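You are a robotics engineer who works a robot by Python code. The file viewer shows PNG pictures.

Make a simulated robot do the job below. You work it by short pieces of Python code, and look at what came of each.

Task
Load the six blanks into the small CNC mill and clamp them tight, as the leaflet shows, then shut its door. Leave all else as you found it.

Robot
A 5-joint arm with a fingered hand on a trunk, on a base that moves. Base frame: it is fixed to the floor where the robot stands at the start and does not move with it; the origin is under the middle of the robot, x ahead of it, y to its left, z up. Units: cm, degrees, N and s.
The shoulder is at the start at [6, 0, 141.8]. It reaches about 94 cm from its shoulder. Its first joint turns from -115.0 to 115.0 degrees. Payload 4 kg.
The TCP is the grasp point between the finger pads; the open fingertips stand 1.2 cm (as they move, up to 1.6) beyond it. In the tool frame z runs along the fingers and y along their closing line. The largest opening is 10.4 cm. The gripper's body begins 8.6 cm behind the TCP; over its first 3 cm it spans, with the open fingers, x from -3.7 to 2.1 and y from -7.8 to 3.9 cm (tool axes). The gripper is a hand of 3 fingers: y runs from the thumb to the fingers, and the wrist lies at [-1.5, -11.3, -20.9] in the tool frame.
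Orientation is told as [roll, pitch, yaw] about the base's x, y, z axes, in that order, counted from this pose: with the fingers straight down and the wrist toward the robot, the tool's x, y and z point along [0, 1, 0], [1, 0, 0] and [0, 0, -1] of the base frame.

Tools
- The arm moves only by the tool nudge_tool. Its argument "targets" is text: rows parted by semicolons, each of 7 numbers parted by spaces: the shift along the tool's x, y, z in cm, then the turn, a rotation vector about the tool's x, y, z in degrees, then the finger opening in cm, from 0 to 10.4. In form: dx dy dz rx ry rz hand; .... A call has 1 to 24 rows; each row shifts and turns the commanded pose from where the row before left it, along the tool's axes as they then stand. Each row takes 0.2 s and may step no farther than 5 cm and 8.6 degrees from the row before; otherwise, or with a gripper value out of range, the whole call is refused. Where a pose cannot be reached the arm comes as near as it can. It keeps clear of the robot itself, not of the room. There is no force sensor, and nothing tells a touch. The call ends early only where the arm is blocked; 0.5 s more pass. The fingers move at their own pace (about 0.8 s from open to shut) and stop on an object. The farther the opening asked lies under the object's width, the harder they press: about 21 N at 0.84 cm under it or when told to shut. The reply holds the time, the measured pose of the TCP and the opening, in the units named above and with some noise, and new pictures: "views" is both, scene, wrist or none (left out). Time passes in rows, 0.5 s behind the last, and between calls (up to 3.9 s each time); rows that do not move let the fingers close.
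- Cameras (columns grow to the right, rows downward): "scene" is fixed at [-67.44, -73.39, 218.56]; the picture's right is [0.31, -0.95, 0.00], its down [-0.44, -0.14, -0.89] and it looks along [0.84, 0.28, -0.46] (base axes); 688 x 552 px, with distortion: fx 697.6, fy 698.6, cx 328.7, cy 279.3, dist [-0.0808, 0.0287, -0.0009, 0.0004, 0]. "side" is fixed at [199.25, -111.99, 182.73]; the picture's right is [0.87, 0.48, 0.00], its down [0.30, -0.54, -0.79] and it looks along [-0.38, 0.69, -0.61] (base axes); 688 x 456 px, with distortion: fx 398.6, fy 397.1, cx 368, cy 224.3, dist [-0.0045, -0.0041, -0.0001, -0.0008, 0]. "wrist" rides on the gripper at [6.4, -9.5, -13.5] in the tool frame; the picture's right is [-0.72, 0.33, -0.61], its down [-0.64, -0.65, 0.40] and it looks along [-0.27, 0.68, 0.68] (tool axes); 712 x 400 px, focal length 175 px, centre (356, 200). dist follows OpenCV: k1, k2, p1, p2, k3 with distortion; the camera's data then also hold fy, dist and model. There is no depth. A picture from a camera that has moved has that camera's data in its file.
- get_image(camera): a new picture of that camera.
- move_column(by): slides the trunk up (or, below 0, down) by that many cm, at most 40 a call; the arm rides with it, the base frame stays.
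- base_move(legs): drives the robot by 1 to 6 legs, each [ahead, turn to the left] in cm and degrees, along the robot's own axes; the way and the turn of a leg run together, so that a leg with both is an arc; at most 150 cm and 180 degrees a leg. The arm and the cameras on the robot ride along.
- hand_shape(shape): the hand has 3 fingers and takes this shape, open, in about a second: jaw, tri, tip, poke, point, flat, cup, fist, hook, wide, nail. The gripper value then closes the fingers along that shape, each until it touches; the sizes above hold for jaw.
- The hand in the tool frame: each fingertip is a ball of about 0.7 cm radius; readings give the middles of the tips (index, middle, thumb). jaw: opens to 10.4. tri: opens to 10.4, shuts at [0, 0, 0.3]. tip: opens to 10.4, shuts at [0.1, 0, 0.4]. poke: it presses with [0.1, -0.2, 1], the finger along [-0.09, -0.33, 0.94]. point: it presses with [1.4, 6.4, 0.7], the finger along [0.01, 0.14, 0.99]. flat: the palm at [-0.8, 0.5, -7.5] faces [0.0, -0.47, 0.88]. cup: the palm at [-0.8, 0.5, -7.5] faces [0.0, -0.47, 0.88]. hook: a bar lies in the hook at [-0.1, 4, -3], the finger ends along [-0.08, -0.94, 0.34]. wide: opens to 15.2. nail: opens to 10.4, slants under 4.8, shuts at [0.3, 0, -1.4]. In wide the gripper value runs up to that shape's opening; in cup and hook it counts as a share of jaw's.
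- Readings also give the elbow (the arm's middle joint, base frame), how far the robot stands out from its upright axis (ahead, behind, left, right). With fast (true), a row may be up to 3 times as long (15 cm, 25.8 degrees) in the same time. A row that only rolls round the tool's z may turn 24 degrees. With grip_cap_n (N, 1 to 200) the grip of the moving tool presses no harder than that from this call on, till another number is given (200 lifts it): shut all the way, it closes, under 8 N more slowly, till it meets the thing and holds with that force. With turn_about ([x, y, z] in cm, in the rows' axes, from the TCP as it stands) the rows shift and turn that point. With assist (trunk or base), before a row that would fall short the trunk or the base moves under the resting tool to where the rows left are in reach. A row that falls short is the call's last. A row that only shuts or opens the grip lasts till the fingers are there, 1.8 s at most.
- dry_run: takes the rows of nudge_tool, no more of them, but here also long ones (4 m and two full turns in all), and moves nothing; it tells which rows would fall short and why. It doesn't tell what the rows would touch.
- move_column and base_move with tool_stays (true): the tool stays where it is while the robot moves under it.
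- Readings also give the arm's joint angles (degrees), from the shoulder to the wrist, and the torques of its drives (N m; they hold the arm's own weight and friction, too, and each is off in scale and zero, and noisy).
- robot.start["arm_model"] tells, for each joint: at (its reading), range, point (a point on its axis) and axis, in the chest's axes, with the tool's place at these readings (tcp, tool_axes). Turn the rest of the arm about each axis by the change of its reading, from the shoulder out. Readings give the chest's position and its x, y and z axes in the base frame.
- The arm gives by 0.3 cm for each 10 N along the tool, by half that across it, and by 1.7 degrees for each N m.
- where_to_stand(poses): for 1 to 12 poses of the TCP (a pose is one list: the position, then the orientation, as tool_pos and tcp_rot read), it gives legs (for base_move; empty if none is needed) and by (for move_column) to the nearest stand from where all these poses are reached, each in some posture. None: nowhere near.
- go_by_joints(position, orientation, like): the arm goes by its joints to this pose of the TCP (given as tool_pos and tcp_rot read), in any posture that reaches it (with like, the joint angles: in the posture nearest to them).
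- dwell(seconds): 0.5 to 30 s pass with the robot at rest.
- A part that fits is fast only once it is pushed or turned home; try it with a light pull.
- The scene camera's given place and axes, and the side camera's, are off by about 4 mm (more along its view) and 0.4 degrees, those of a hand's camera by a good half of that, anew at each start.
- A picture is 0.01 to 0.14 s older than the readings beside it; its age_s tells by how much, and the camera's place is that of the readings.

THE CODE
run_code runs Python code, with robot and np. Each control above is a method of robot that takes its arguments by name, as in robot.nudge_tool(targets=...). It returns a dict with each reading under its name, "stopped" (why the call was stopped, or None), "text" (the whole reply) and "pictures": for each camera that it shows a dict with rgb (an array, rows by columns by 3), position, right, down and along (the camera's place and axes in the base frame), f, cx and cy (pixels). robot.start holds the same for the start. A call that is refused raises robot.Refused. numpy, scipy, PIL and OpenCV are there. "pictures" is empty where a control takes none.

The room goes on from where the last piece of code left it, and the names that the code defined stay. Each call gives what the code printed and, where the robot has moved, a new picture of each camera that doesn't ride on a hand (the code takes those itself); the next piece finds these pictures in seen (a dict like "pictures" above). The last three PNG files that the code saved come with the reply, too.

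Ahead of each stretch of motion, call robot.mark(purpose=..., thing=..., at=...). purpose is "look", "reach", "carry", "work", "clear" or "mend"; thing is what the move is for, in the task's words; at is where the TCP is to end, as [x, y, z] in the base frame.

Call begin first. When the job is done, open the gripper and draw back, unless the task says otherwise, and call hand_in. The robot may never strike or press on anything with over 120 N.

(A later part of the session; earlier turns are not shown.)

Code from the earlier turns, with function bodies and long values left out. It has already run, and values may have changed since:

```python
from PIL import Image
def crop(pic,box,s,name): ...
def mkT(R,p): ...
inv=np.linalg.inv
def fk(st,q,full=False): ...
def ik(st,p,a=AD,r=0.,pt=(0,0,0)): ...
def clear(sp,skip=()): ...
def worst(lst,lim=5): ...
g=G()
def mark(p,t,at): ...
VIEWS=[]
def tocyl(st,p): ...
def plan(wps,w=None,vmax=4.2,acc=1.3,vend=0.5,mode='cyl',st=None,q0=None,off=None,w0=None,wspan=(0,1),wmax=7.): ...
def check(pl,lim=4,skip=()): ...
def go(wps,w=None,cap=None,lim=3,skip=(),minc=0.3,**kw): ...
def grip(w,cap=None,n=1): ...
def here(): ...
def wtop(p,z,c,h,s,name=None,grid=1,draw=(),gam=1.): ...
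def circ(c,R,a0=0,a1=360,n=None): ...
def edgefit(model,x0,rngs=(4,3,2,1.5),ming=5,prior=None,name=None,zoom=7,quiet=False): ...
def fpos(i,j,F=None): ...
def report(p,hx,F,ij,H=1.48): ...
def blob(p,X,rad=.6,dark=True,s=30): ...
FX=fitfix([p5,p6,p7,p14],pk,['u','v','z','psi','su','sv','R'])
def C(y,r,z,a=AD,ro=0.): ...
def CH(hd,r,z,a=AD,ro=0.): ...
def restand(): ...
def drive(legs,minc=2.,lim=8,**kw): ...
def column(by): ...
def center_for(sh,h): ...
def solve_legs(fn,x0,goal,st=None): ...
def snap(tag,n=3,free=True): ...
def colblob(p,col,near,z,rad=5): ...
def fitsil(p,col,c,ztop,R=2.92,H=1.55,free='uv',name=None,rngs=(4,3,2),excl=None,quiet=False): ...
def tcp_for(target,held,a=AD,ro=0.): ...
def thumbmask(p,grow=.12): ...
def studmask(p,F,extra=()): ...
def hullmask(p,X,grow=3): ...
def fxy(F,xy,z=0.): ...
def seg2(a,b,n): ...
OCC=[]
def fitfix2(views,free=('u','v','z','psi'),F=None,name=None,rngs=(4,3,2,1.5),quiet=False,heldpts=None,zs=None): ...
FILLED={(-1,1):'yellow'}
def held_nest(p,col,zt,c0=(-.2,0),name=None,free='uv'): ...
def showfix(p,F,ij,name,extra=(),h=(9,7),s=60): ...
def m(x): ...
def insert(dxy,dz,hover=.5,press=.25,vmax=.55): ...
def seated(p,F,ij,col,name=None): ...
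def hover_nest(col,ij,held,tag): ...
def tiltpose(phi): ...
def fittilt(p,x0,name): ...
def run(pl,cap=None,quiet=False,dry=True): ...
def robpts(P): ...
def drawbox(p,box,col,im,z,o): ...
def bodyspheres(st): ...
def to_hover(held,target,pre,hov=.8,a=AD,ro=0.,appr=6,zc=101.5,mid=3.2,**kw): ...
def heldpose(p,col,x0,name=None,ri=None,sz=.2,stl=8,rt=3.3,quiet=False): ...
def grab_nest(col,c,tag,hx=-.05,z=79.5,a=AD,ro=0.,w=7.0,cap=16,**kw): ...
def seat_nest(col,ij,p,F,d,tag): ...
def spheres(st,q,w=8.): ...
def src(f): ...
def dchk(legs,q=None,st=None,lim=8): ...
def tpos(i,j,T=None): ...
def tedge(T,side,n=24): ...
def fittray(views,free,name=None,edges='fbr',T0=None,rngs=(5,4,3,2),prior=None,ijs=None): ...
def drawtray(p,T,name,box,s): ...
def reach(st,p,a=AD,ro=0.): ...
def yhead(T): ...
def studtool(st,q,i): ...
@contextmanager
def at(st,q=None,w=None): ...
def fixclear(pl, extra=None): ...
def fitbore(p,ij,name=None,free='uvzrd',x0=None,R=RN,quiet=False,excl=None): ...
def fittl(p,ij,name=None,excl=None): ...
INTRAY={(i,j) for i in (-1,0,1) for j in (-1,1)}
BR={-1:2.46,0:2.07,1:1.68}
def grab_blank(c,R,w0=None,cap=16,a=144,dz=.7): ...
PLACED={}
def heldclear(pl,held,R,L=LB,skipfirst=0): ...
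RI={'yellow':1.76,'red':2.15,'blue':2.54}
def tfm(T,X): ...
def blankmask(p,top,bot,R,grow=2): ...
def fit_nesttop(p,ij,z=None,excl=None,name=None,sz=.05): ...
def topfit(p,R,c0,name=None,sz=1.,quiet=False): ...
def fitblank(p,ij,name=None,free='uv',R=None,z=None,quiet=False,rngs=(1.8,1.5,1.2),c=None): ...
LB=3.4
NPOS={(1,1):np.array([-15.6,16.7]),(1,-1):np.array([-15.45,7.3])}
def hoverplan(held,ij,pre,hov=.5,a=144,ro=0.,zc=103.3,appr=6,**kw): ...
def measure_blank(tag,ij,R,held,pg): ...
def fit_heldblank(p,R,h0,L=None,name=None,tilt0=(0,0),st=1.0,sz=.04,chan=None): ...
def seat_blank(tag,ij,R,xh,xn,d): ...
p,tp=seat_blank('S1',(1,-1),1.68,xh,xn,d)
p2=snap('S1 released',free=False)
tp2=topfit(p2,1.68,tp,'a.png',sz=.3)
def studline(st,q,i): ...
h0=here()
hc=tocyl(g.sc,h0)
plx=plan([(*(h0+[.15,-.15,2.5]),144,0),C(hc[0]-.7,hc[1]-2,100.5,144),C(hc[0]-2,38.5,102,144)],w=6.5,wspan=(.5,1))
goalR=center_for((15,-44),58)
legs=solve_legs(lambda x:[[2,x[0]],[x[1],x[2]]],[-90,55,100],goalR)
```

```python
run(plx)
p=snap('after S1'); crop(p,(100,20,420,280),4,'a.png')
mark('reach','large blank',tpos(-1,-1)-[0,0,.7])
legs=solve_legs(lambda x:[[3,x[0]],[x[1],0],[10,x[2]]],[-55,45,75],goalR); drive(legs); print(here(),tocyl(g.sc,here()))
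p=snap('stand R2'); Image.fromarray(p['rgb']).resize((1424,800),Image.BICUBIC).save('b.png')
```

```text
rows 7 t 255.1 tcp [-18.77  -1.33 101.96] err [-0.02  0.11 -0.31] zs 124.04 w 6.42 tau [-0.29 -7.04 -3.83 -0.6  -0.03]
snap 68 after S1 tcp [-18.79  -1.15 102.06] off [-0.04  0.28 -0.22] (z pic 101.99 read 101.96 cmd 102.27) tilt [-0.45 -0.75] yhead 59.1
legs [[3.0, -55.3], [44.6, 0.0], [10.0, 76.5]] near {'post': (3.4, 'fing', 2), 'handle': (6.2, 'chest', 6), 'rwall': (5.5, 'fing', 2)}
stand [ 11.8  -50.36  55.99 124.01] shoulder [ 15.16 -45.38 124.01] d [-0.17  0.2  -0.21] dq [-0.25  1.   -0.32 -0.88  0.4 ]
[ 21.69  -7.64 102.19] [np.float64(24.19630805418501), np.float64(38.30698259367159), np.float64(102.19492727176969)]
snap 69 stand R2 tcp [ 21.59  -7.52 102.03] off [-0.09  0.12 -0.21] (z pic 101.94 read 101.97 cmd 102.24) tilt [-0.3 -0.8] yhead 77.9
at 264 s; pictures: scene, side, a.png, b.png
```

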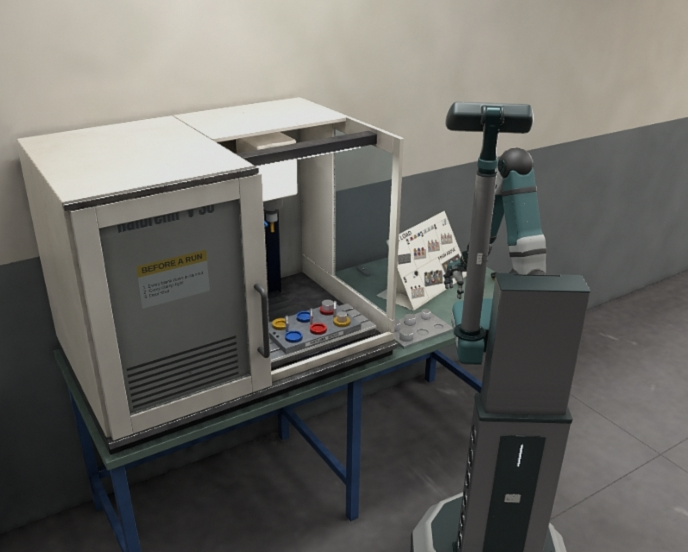

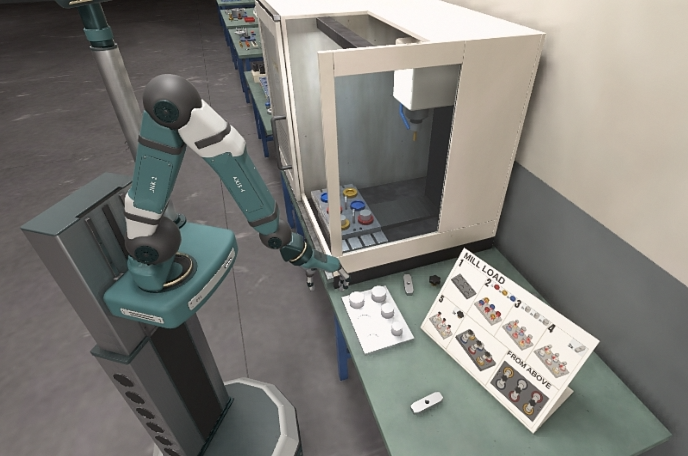

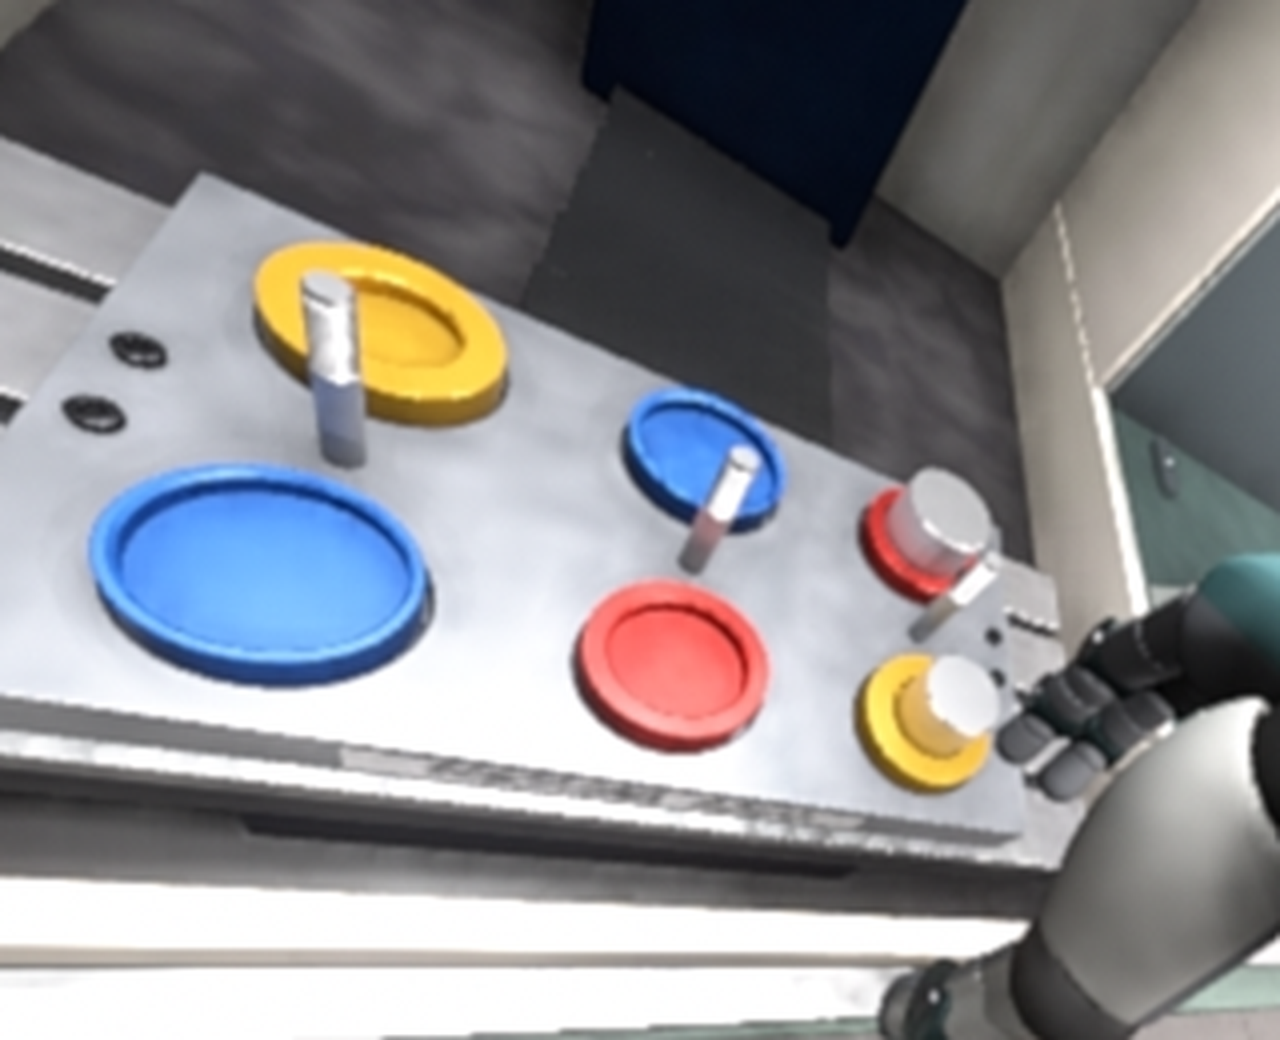

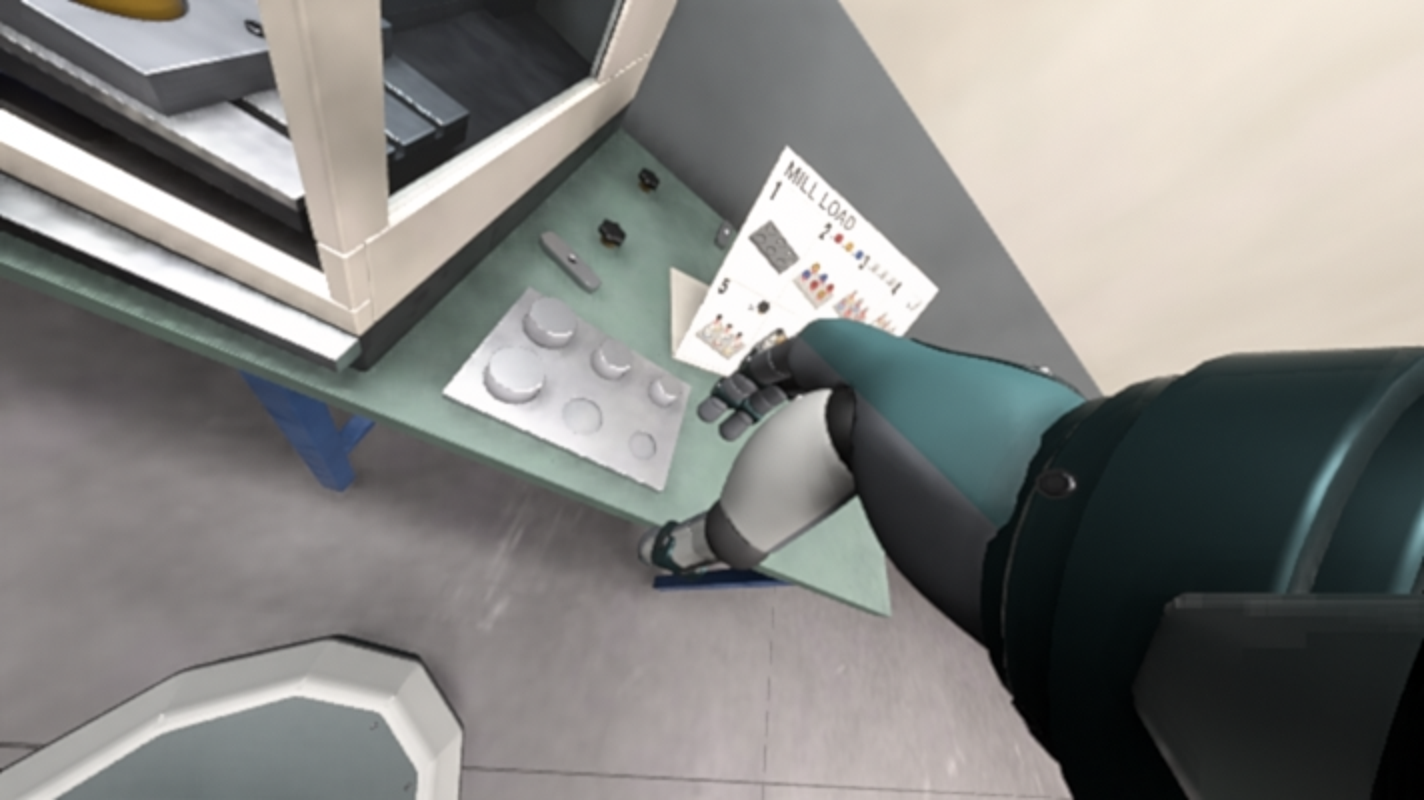

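```python
p68=VIEWS[68]; F68=fitfix2([p68],('u','v','z','psi'))
for ij in [(-1,-1),(-1,1),(0,-1),(0,1)]:
    x=fittl(p68,ij); xb_=fitbore(p68,ij,free='uvr',x0=[*(fpos(*ij,F68)+[0,0,1.28]),RI[FILLED[ij]],.7],quiet=True); print(ij,'pocket',fpos(*ij,F68),'nest',xb_)
for ij,phi in [((0,1),0),((-1,1),0),((-1,-1),0),((0,-1),0),((0,-1),-4)]:
    a,ro=tiltpose(phi) if phi else (144,0)
    try:
        q=ik(g.sc,fpos(*ij)+[0,0,3.9],a,ro,pt=[-.15,0,-.8]); print(ij,phi,a,ro,q,studline(g.sc,q,ij[0]),worst([clear(spheres(g.sc,q,6),('plate',))],6))
    except Exception as e: print(ij,e)
```

```text
fix {'u': -25.11, 'v': 12.23, 'z': 92.39, 'psi': 0.57}
fit [-34.69   7.1   93.84   1.18   0.88] sd [0.02 0.03 0.06 0.47 0.46] n [37, 30] med 0.08
(-1, -1) pocket [-34.73   7.4   92.39] nest [-34.71   7.14  93.67   2.6    0.7 ]
fit [-34.76  16.57  93.77   1.77   0.09] sd [0.03 0.1  0.1  0.59 0.46] n [40, 24] med 0.17
(-1, 1) pocket [-34.82  16.86  92.39] nest [-34.77  16.64  93.67   1.75   0.7 ]
fit [-25.29   6.43  94.5   10.74  -0.52] sd [0.02 0.07 0.14 1.5  1.16] n [35, 30] med 0.15
(0, -1) pocket [-25.07   7.5   92.39] nest [-25.06   7.27  93.67   2.23   0.7 ]
fit [-25.14  16.72  93.76   3.85   0.11] sd [0.02 0.12 0.12 0.69 0.65] n [40, 21] med 0.08
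(0, 1) pocket [-25.16  16.96  92.39] nest [-25.15  16.69  93.67   2.59   0.7 ]
(0, 1) 0 144 0 [-65.96  65.03  61.97  16.99   0.  ] [[2.3, -4.0, 0.2], [2.3, -4.1, -3.1]] {'rwall': (5.8, 'fore', 0), 'post': (3.8, 'fore', 0)}
(-1, 1) 0 144 0 [-71.9   80.7   30.31  32.99   0.  ] [[2.7, -3.7, 0.2], [2.7, -3.8, -3.1]] {}
(-1, -1) 0 144 0 [-76.47  62.27  67.68  14.05   0.  ] [[-3.3, 3.5, 0.0], [-3.3, 3.5, -3.3]] {}
(0, -1) 0 144 0 [-70.25  53.27  86.64   4.09   0.  ] [[-2.9, 3.8, 0.0], [-2.9, 3.8, -3.3]] {}
(0, -1) -4 142.8118220783697 -6.627145822859561 [-70.56  53.08  87.4    2.34  -6.63] [[-3.2, 3.5, 0.3], [-3.4, 3.5, -3.0]] {}
at 264 s; pictures: none, as the robot has not moved
```

```python
NPOS.update({(-1,-1):np.array([-34.7,7.14]),(-1,1):np.array([-34.75,16.63]),(0,-1):np.array([-25.06,7.25]),(0,1):np.array([-25.14,16.68])})
t=tpos(-1,-1)+[0,0,2.2]; ht=tocyl(g.sc,t)
pl=plan([C(ht[0]-4,ht[1]-3,89.5,144),(*t,144,0)],w=6.3); print(len(pl['ws']),check(pl,6,('plate','bench')))
run(pl); p=snap('L1 pre'); xb=fitblank(p,(-1,-1),'a.png'); print(tpos(-1,-1))
assert np.linalg.norm(xb[:2]-tpos(-1,-1)[:2])<.3
grab_blank(xb,2.46)
pg=snap('L1 gripped',free=False); print(g.tips.tolist()); xg=fitblank(pg,(-1,-1),'b.png'); held=(inv(pg['T'])@[*xg[:3],1])[:3]; print('held',held)
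```

```text
9 {'rwall': (5.2, 'cam', 8), 'post': (4.8, 'cam', 8)}
rows 9 t 265.9 tcp [11.11  4.1  84.35] err [ 0.01 -0.16 -0.21] zs 124.01 w 6.44 tau [ -0.22 -12.37  -2.68  -0.63   0.02]
snap 70 L1 pre tcp [11.09  4.17 84.35] off [-0.01 -0.09 -0.22] (z pic 84.21 read 84.35 cmd 84.56) tilt [-0.12 -1.14] yhead 92.9
fit [10.92  4.13] sd [0.02 0.02] n [46, 21] med 0.58
[11.01  4.38 82.15]
rows 3 t 267.0 tcp [10.72  4.19 81.52] err [-0.11 -0.07 -0.15] zs 124.11 w 6.31 tau [ -0.39 -12.74  -3.18  -1.03   0.02]
grip w 4.06 tips [[0.63, 2.58, 0.37], [-1.03, 2.76, 0.4], [-0.03, -3.14, 0.23]] tcp [10.7   4.33 81.52] err [-0.13  0.08 -0.15] tau [ -0.33 -12.95  -2.2   -0.72  -0.02] None
snap 71 L1 gripped tcp [10.66  4.35 81.42] off [-0.18  0.1  -0.24] (z pic 81.37 read 81.52 cmd 81.67) tilt [-0.06 -1.18] yhead 93.4
[[0.63, 2.58, 0.37], [-1.03, 2.76, 0.4], [-0.03, -3.14, 0.23]]
fit [10.83  4.16] sd [0.02 0.02] n [30, 16] med 0.28
held [-0.16 -0.21 -0.72]
at 268 s; pictures: scene, side, a.png, b.png
```

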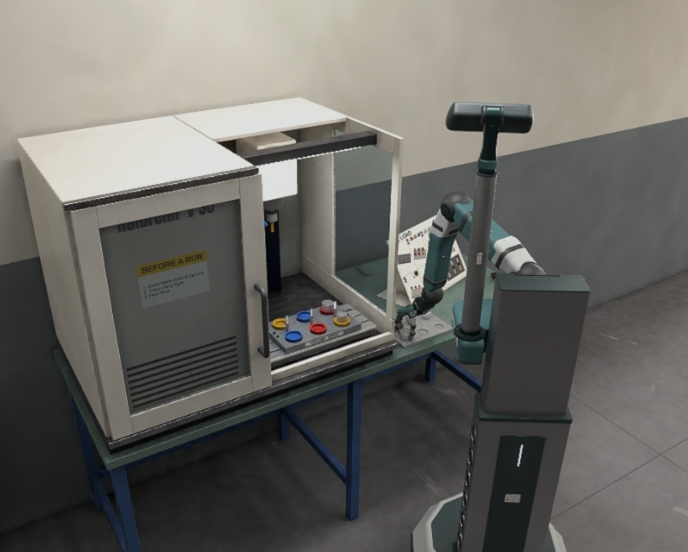

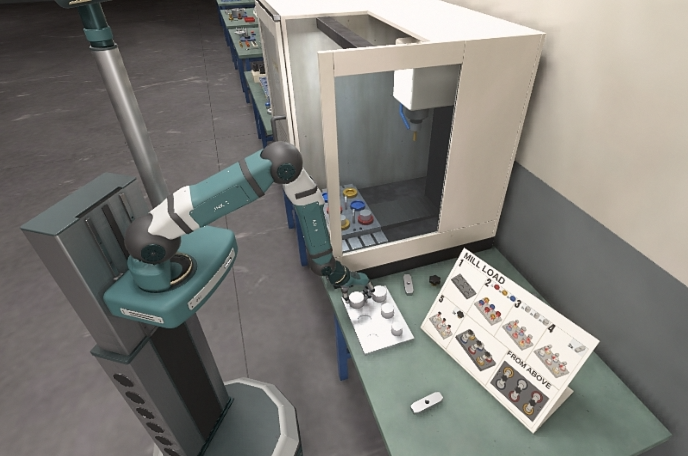

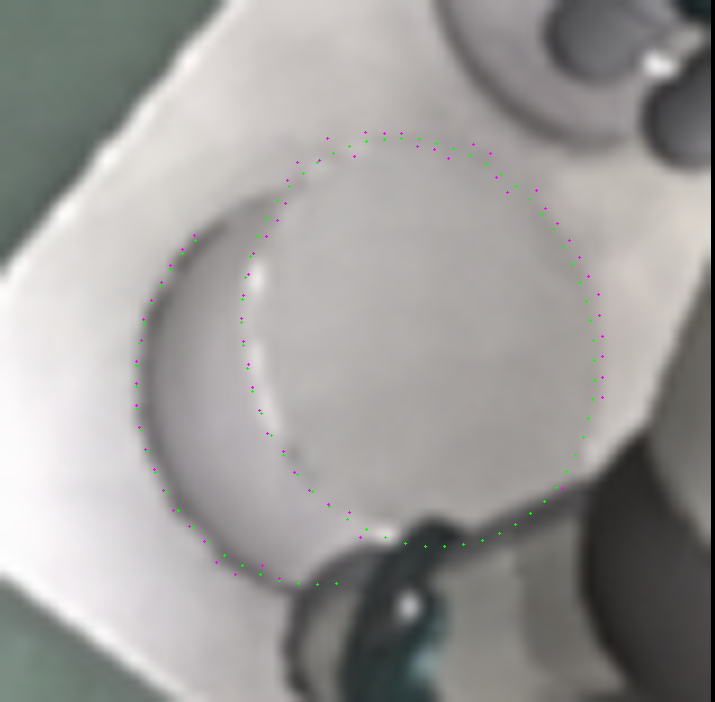

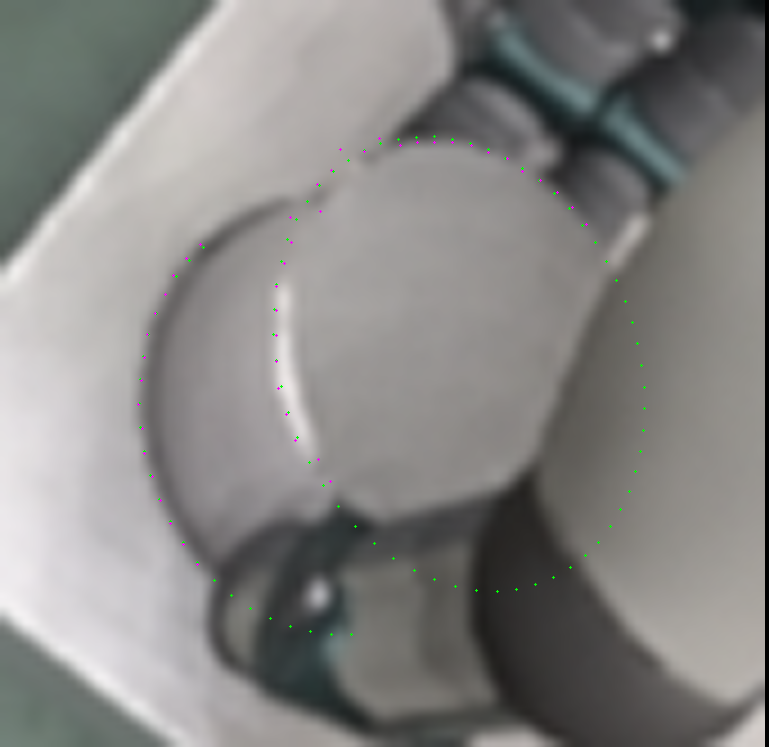

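```python
def carry_blank(tag,thing,src_,ij,held,pg,a=144,ro=0.,extra=()):
    R=BR[src_[0]]; INTRAY.discard(src_); h0=here(); hc=tocyl(g.sc,h0); hd=g.sc[2]; g.off=np.array([-.05,.05,-.2])
    tc=tocyl(g.sc,fpos(*ij)); z1=103 if ij[1]==1 else 100.5
    pre=[(*(h0+[0,0,2]),a,ro),(*(h0+[.1,-.3,5.3]),a,ro)]+list(extra)+[CH(min(hc[0]+hd+3,97),42.5,93,a,ro),CH(108,38.8,98,a,ro),CH(121,39.5,z1-1,a,ro),C(max(tc[0]+1,126-hd),50,z1,a,ro)]
    if ij[1]==-1: pre.append(C(tc[0]+.3,tc[1]-3.5,100,a,ro))
    pl=hoverplan(held,ij,pre,a=a,ro=ro,acc=1.0)
    c=check(pl,6,('plate','bench')); print(len(pl['ws']),c,fixclear(pl),heldclear(pl,held,R,LB))
    assert all(v[0]>1.5 for v in c.values()) and fixclear(pl)[0]>.2 and heldclear(pl,held,R,LB)[0]>.6
    mark('carry',thing,fpos(*ij)+[0,0,3.1]); run(pl)
    return measure_blank(tag,ij,R,held,pg)
def measure_blank(tag,ij,R,held,pg):
    p=snap(tag+' hover'); print(g.tips.tolist())
    up=pg['T'][:3,:3].T@[0,0,-1.]; tilt0=np.degrees([-up[1],up[0]])
    xh,top,bot=fit_heldblank(p,R,held,LB,'a.png',tilt0+[-.7,0],st=1.2); bm=blankmask(p,top,bot,R)
    xn=fit_nesttop(p,ij,93.68,bm,'b.png'); d=bot-xn[:3]; print('top',top,'bot',bot,'bot - nest',d,'nest was',NPOS[ij])
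    wtop(p,xn[2],xn[:2],4,100,'c.png',grid=0,draw=[(xn[0],xn[1],2.86),(xn[0],xn[1],RI[FILLED[ij]]+.05)]); return p,xh,xn,d
p,xh,xn,d=carry_blank('L1','large blank',(-1,-1),(0,1),held,pg)
```

```text
23 {'rwall': (4.3, 'fing', 7), 'post': (3.8, 'fing', 7)} (1.49, 'thumb', 0, 22) (1.56, 'stud0', 19)
rows 23 t 273.2 tcp [-25.38  16.68  96.84] err [-0.05 -0.03 -0.21] zs 124.11 w 3.97 tau [ -0.37 -17.18  -8.56  -0.87   0.02]
snap 72 L1 hover tcp [-25.49  16.81  96.89] off [-0.16  0.1  -0.16] (z pic 96.84 read 96.84 cmd 97.05) tilt [ 0.33 -0.73] yhead 121.8
[[0.72, 2.52, 0.41], [-1.03, 2.76, 0.4], [-0.15, -3.12, 0.28]]
fit [-0.43 -0.1  -0.54 -3.52  0.81  3.39] sd [0.03 0.08 0.11 0.58 0.4  0.03] n [21, 21, 19] med 0.15
fit [-25.29  16.66  93.67   2.56] sd [0.02 0.04 0.05 0.02] n [20, 3, 16] med 0.11
top [-25.08  16.96  97.43] bot [-25.21  17.07  94.05] bot - nest [0.08 0.4  0.38] nest was [-25.14  16.68]
at 273 s; pictures: scene, side, a.png, b.png, c.png
```

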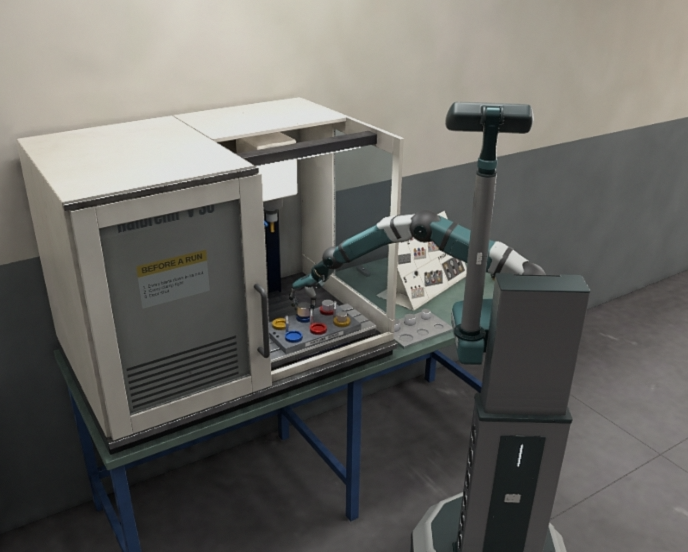

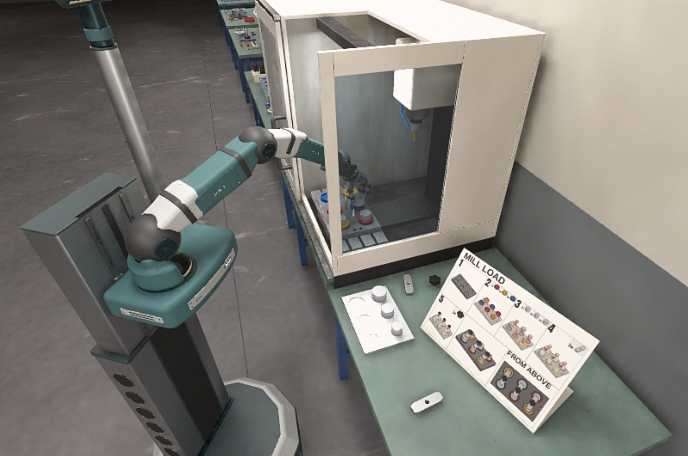

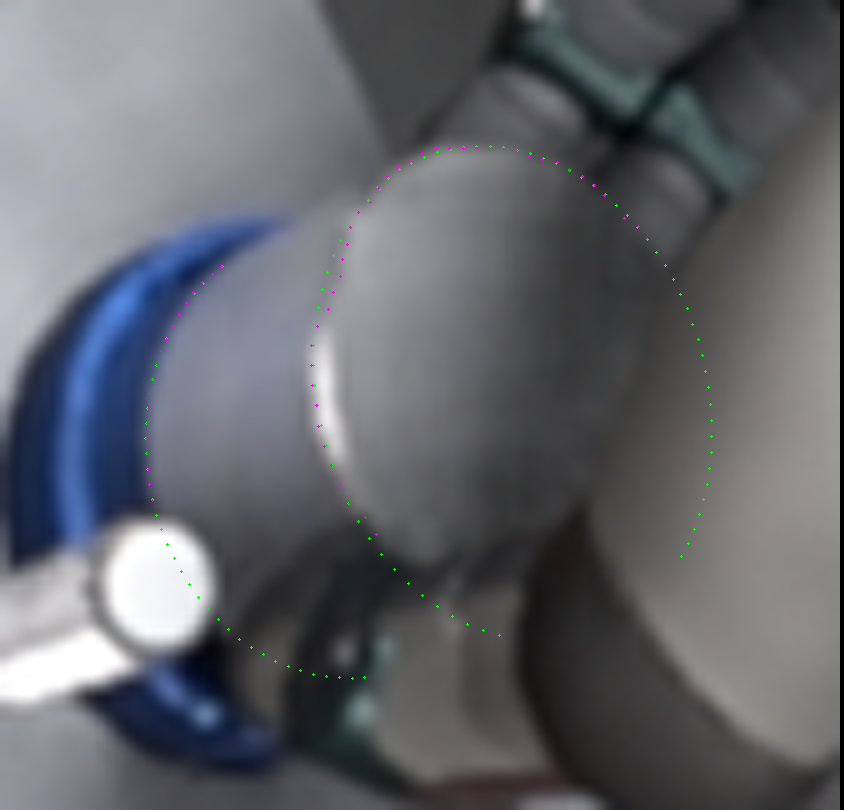

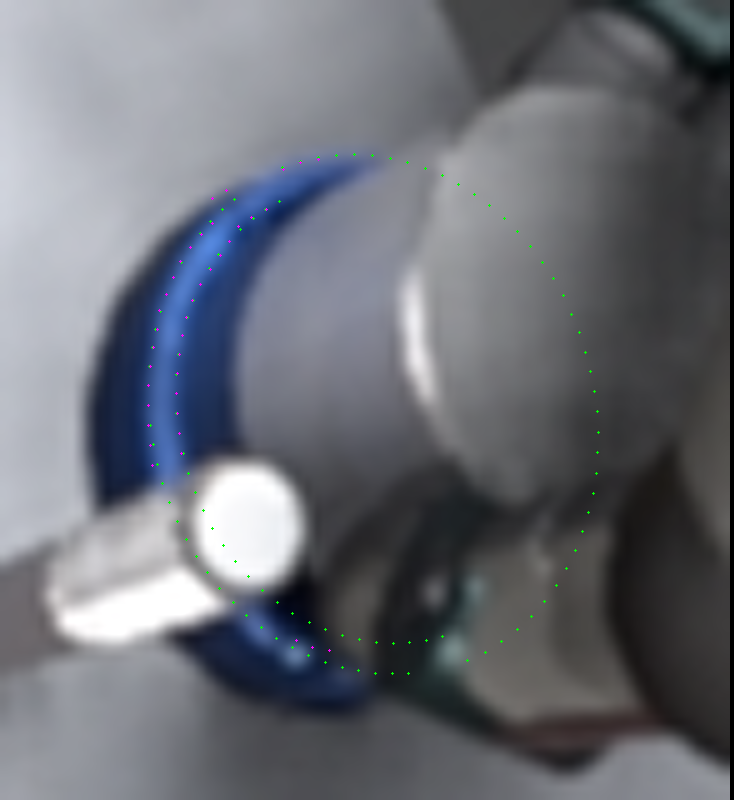

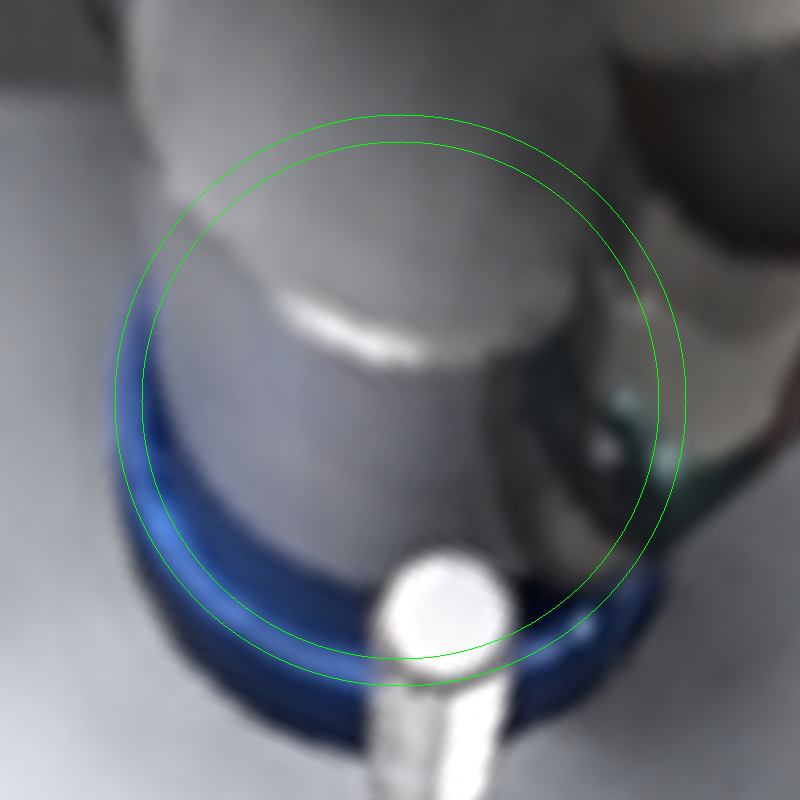

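```python
def top_tool(p,R,h0,name=None):
    p['mask']=thumbmask(p); ex=studmask(p,FX)
    def m(x):
        Tm=p['T']@mkT(np.eye(3),[x[0],x[1],h0[2]]); return [(p,tfm(Tm,circ([0,0,0],R,40,190,44)),dict(ming=3,excl=ex,rng=2.5)),(p,tfm(Tm,circ([0,0,0],R,-110,-20,30)),dict(ming=3,excl=ex,rng=2))]
    x=edgefit(m,h0[:2],rngs=(3,2,1.5),name=name,zoom=10); p.pop('mask'); return x
print(top_tool(pg,2.46,held),top_tool(p,2.46,held))
Image.fromarray(np.hstack([np.array(Image.fromarray(v['rgb'][185:285,295:380]).resize((680,800),Image.BICUBIC)) for v in (pg,p)])).save('a.png')
print(fit_heldblank(p,2.46,[-.2,-.2,-.7],LB,None,[-1.5,0],st=1.2,sz=.004))
```

```text
fit [-0.2  -0.19] sd [0.03 0.02] n [20, 18] med 0.42
fit [-0.35 -0.22] sd [0.02 0.02] n [17, 18] med 0.24
[-0.2  -0.19] [-0.35 -0.22]
fit [-0.37 -0.22 -0.7  -2.75  1.21  3.26] sd [0.01 0.02 0.   0.58 0.55 0.08] n [22, 21, 18] med 0.15
(array([-0.37, -0.22, -0.7 , -2.75,  1.21,  3.26]), array([-25.06,  16.83,  97.59]), array([-25.19,  16.88,  94.33]))
at 273 s; pictures: a.png
```

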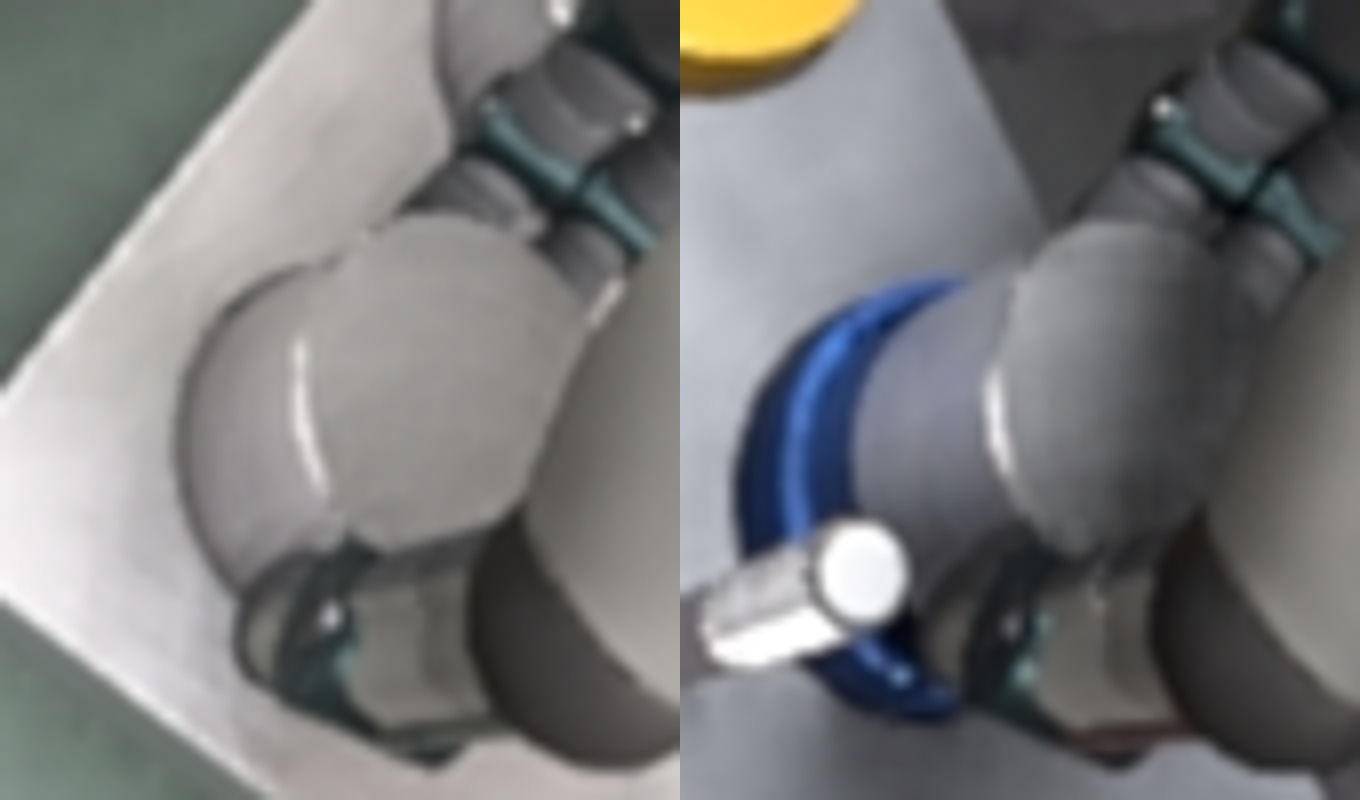

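```python
xh=np.array([-.37,-.21,-.68]); d=np.array([.08,.3,.5])
p,tp=seat_blank('L1',(0,1),2.46,xh,xn,d)
```

```text
rows 4 t 274.4 tcp [-25.43  16.48  95.72] err [-0.02  0.07 -0.13] zs 124.11 w 3.91 tau [ -0.08 -17.1   -7.79  -0.97  -0.02]
snap 73 L1 in tcp [-25.53  16.55  95.73] off [-0.12  0.14 -0.13] (z pic 95.73 read 95.72 cmd 95.85) tilt [ 0.23 -0.77] yhead 121.9
[[0.66, 2.62, 0.37], [-1.12, 2.61, 0.42], [0.01, -3.1, 0.27]]
fit [-25.12  16.54  96.42] sd [0.02 0.05 0.05] n [34] med 0.29
in hand [-0.34 -0.23 -0.7 ] was [-0.37 -0.21 -0.68]
fit [-25.13  15.88  93.68   2.3 ] sd [0.02 0.03 0.05 0.03] n [23, 3, 7] med 0.15
top - nest [0.   0.66 2.74]
at 274 s; pictures: scene, side, b.png, a.png
```

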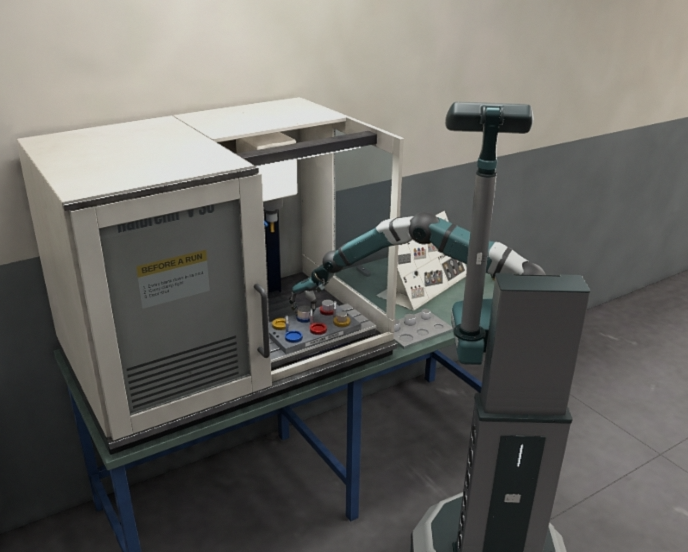

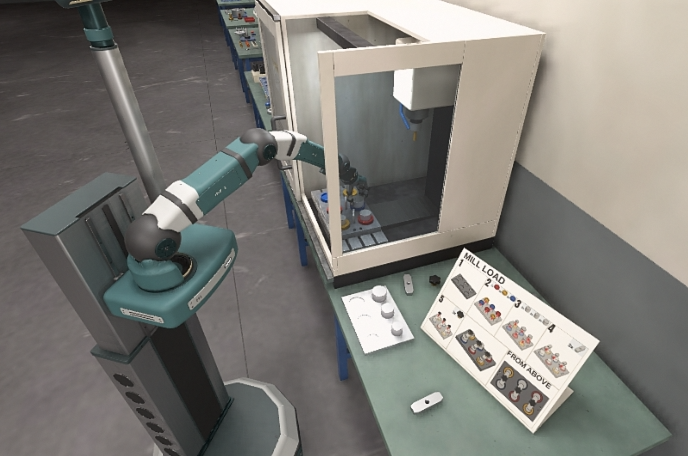

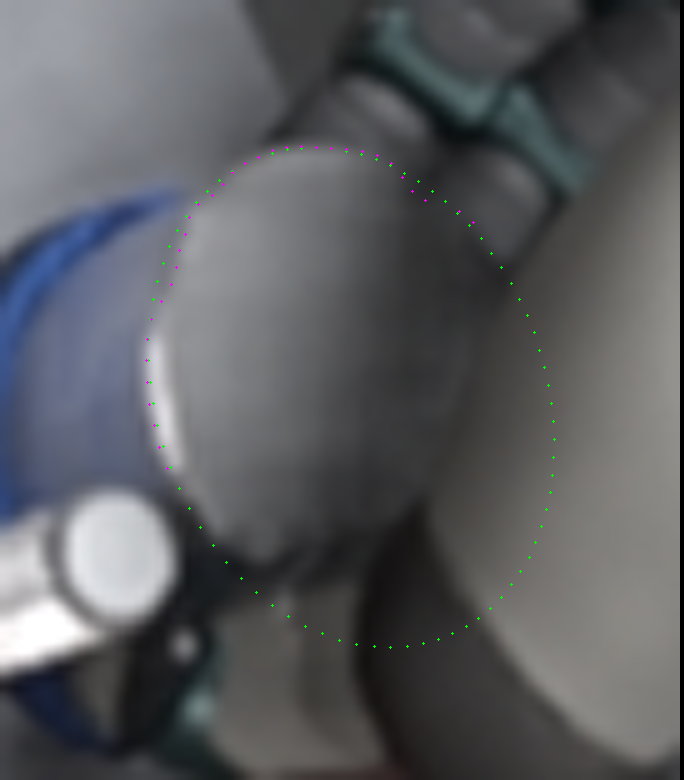

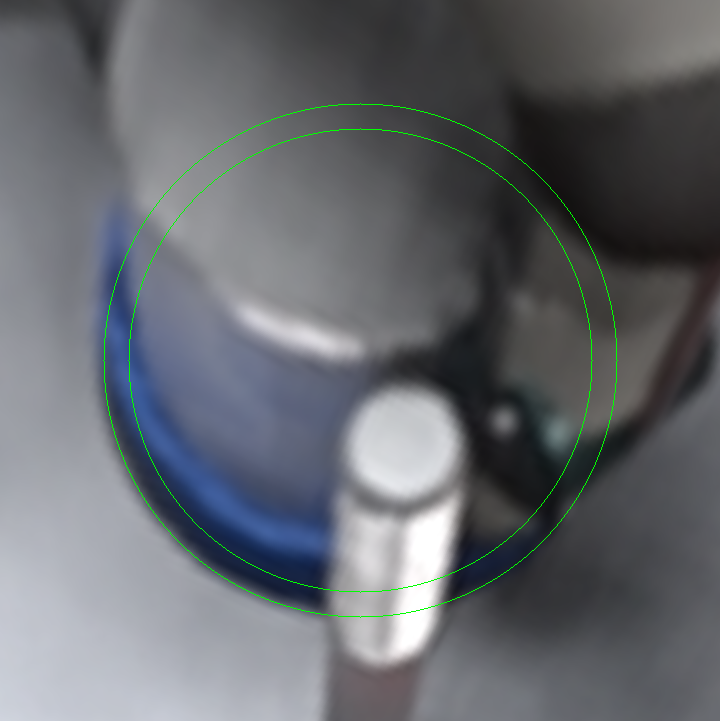

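```python
def release_blank(tag,thing,ij,R,tp):
    mark('clear',thing,here()+[0,-1,5]); g.hold=None; grip(2*R+.9); p0=VIEWS[-1]
    p2=snap(tag+' released',free=False); tp2=topfit(p2,R+.04,tp,None,sz=.1); print('moved',tp2-tp); PLACED[ij]=R
    Image.fromarray(np.hstack([np.array(Image.fromarray(v['rgb'][185:295,285:380]).resize((570,660),Image.BICUBIC)) for v in (p0,p2)])).save('c.png')
def goto_pick(tag,thing,src_,a=144,ro=0.,extra=(),w=None):
    R=BR[src_[0]]; h0=here(); hc=tocyl(g.sc,h0); hd=g.sc[2]; a0,r0=g.qc[1:4].sum(),g.qc[4]; g.off=np.array([-.05,0.,-.2])
    t=tcp_for(tpos(*src_)+[0,0,2.2],[-.2,-.1,0],a,ro); ht=tocyl(g.sc,t); back=h0[1]>12
    pre=[(*(h0+[0,0,2.8]),a0,r0),C(hc[0]+.2,hc[1]-2,101 if back else 100,a0,r0)]
    pre+=[C(max(hc[0]+.5,126-hd),50,101 if back else 99.5,a0,r0),CH(121,39.5,98.5,a0,r0),CH(108,38.8,96,a,ro),CH(min(ht[0]+hd+2,93),43,92,a,ro)]+list(extra)+[C(ht[0]-.3,ht[1]-3,86.8,a,ro),(*t,a,ro)]
    pl=plan(pre,w=w or 2*R+1.5,wspan=(.35,.8)); c=check(pl,6,('plate','bench')); print(len(pl['ws']),c,fixclear(pl))
    assert all(v[0]>1.5 for v in c.values())
    mark('reach',thing,tpos(*src_)-[0,0,.7]); run(pl)
    p=snap(tag+' pre'); xb=fitblank(p,src_,'a.png',c=tpos(*src_)+[-.05,-.12,0]); print(tpos(*src_)); return p,xb
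def grab_blank(c,R,w0=None,cap=16,a=144,ro=0.,dz=.75):
    t=tcp_for([c[0],c[1],c[2]],[-.22,-.1,-dz],a,ro)
    go([(t[0],t[1],c[2]+1.3,a,ro),(*t,a,ro)],mode='lin',skip=('bench',),vmax=1.2,vend=.4)
    grip(2*R-2.2,cap); g.hold=g.w
def take_blank(tag,src_,xb,a=144,ro=0.):
    assert np.linalg.norm(xb[:2]-tpos(*src_)[:2])<.4
    grab_blank(xb,BR[src_[0]],a=a,ro=ro)
    pg=snap(tag+' gripped',free=False); print(g.tips.tolist()); xg=fitblank(pg,src_,'b.png',c=xb[:3]); held=(inv(pg['T'])@[*xg[:3],1])[:3]; print('held',held); return pg,held
release_blank('L1','large blank',(0,1),2.46,tp)
```

```text
grip w 5.91 tips [[0.6, 3.64, 0.35], [-1.07, 3.62, 0.39], [0.0, -3.84, 0.25]] tcp [-25.36  16.35  95.7 ] err [ 0.06 -0.07 -0.15] tau [ -0.43 -15.94  -7.3   -0.7    0.  ] None
snap 74 L1 released tcp [-25.46  16.5   95.75] off [-0.05  0.09 -0.1 ] (z pic 95.78 read 95.70 cmd 95.85) tilt [ 0.24 -0.75] yhead 121.9
fit [-24.97  16.28  96.45] sd [0.02 0.09 0.11] n [34] med 0.31
moved [ 0.15 -0.26  0.02]
at 276 s; pictures: scene, side, c.png
```

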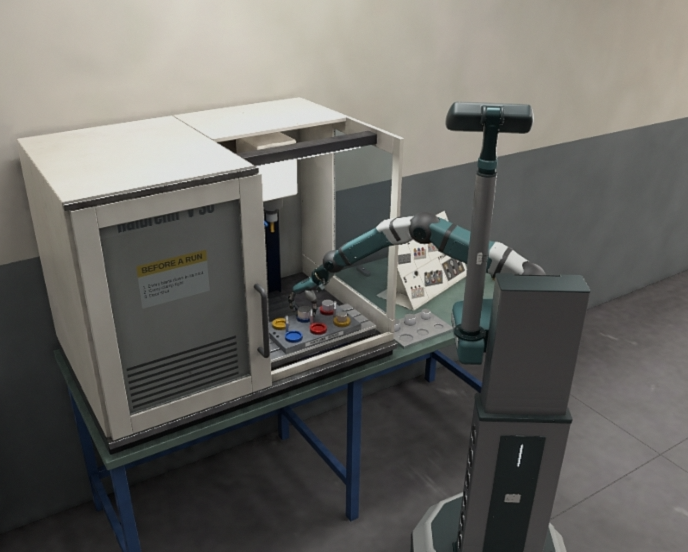

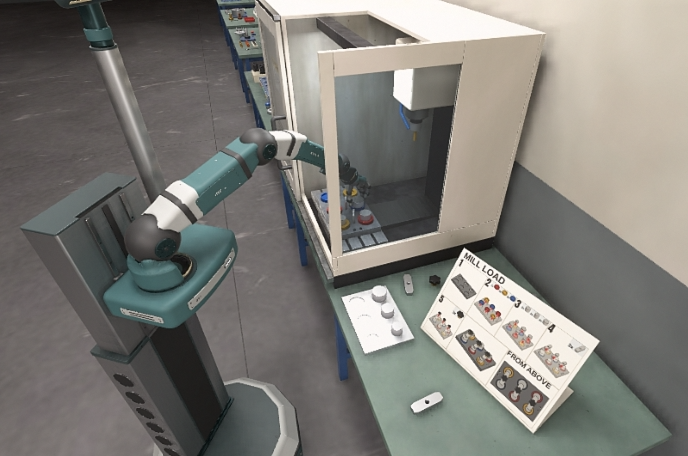

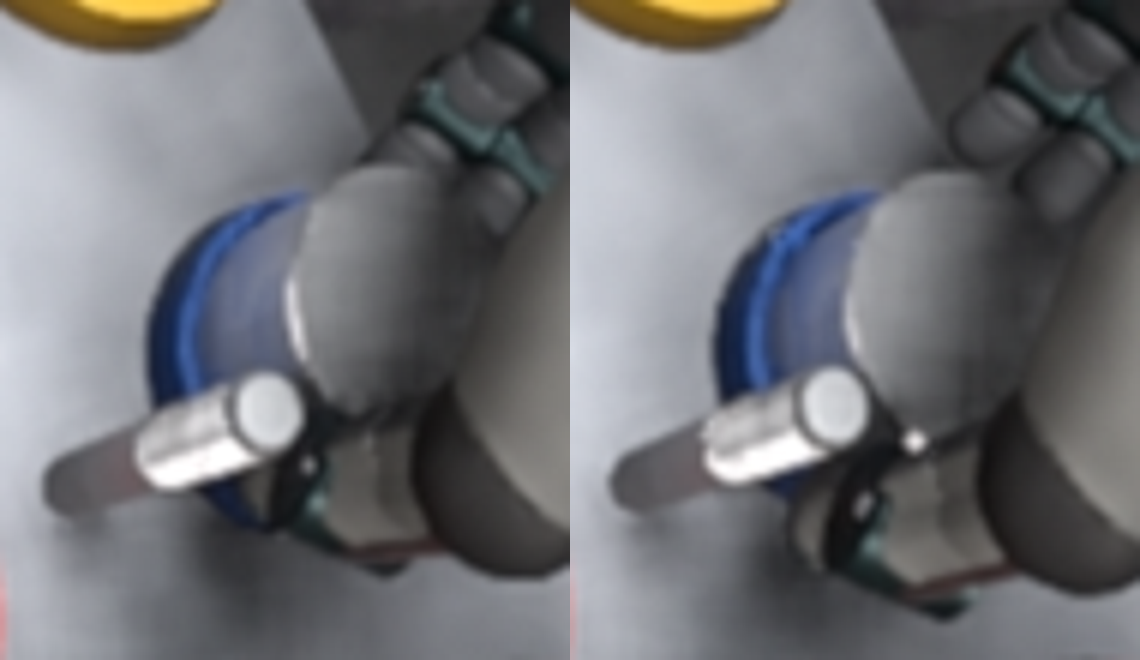

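```python
p,xb=goto_pick('S2','small blank',(1,1))
pg,held=take_blank('S2',(1,1),xb)
```

```text
25 {'post': (3.0, 'fing', 12), 'rwall': (3.6, 'fing', 12)} (0.92, 'thumb', 0, 0)
rows 25 t 281.5 tcp [26.3  12.69 84.24] err [-0.11  0.08 -0.31] zs 124.11 w 4.91 tau [ -0.41 -13.81  -3.74  -0.74   0.01]
snap 75 S2 pre tcp [26.27 12.79 84.29] off [-0.14  0.18 -0.26] (z pic 84.16 read 84.24 cmd 84.55) tilt [-0.62 -0.93] yhead 77.2
fit [26.38 12.47] sd [0.01 0.02] n [45, 22] med 0.29
[26.54 12.47 82.15]
rows 3 t 282.4 tcp [26.22 12.36 81.37] err [-0.1  -0.06 -0.29] zs 124.11 w 4.91 tau [ -0.37 -14.26  -3.84  -0.8    0.01]
grip w 2.46 tips [[0.63, 1.88, 0.47], [-1.09, 2.0, 0.41], [0.03, -2.23, 0.27]] tcp [26.22 12.34 81.37] err [-0.1  -0.08 -0.29] tau [ -0.37 -13.76  -3.14  -0.55  -0.01] None
snap 76 S2 gripped tcp [26.12 12.42 81.3 ] off [-0.2   0.   -0.36] (z pic 81.26 read 81.37 cmd 81.66) tilt [-0.35 -0.9 ] yhead 77.5
[[0.63, 1.88, 0.47], [-1.09, 2.0, 0.41], [0.03, -2.23, 0.27]]
fit [26.29 12.27] sd [0.02 0.02] n [31, 15] med 0.42
held [-0.19 -0.13 -0.85]
at 284 s; pictures: scene, side, a.png, b.png
```

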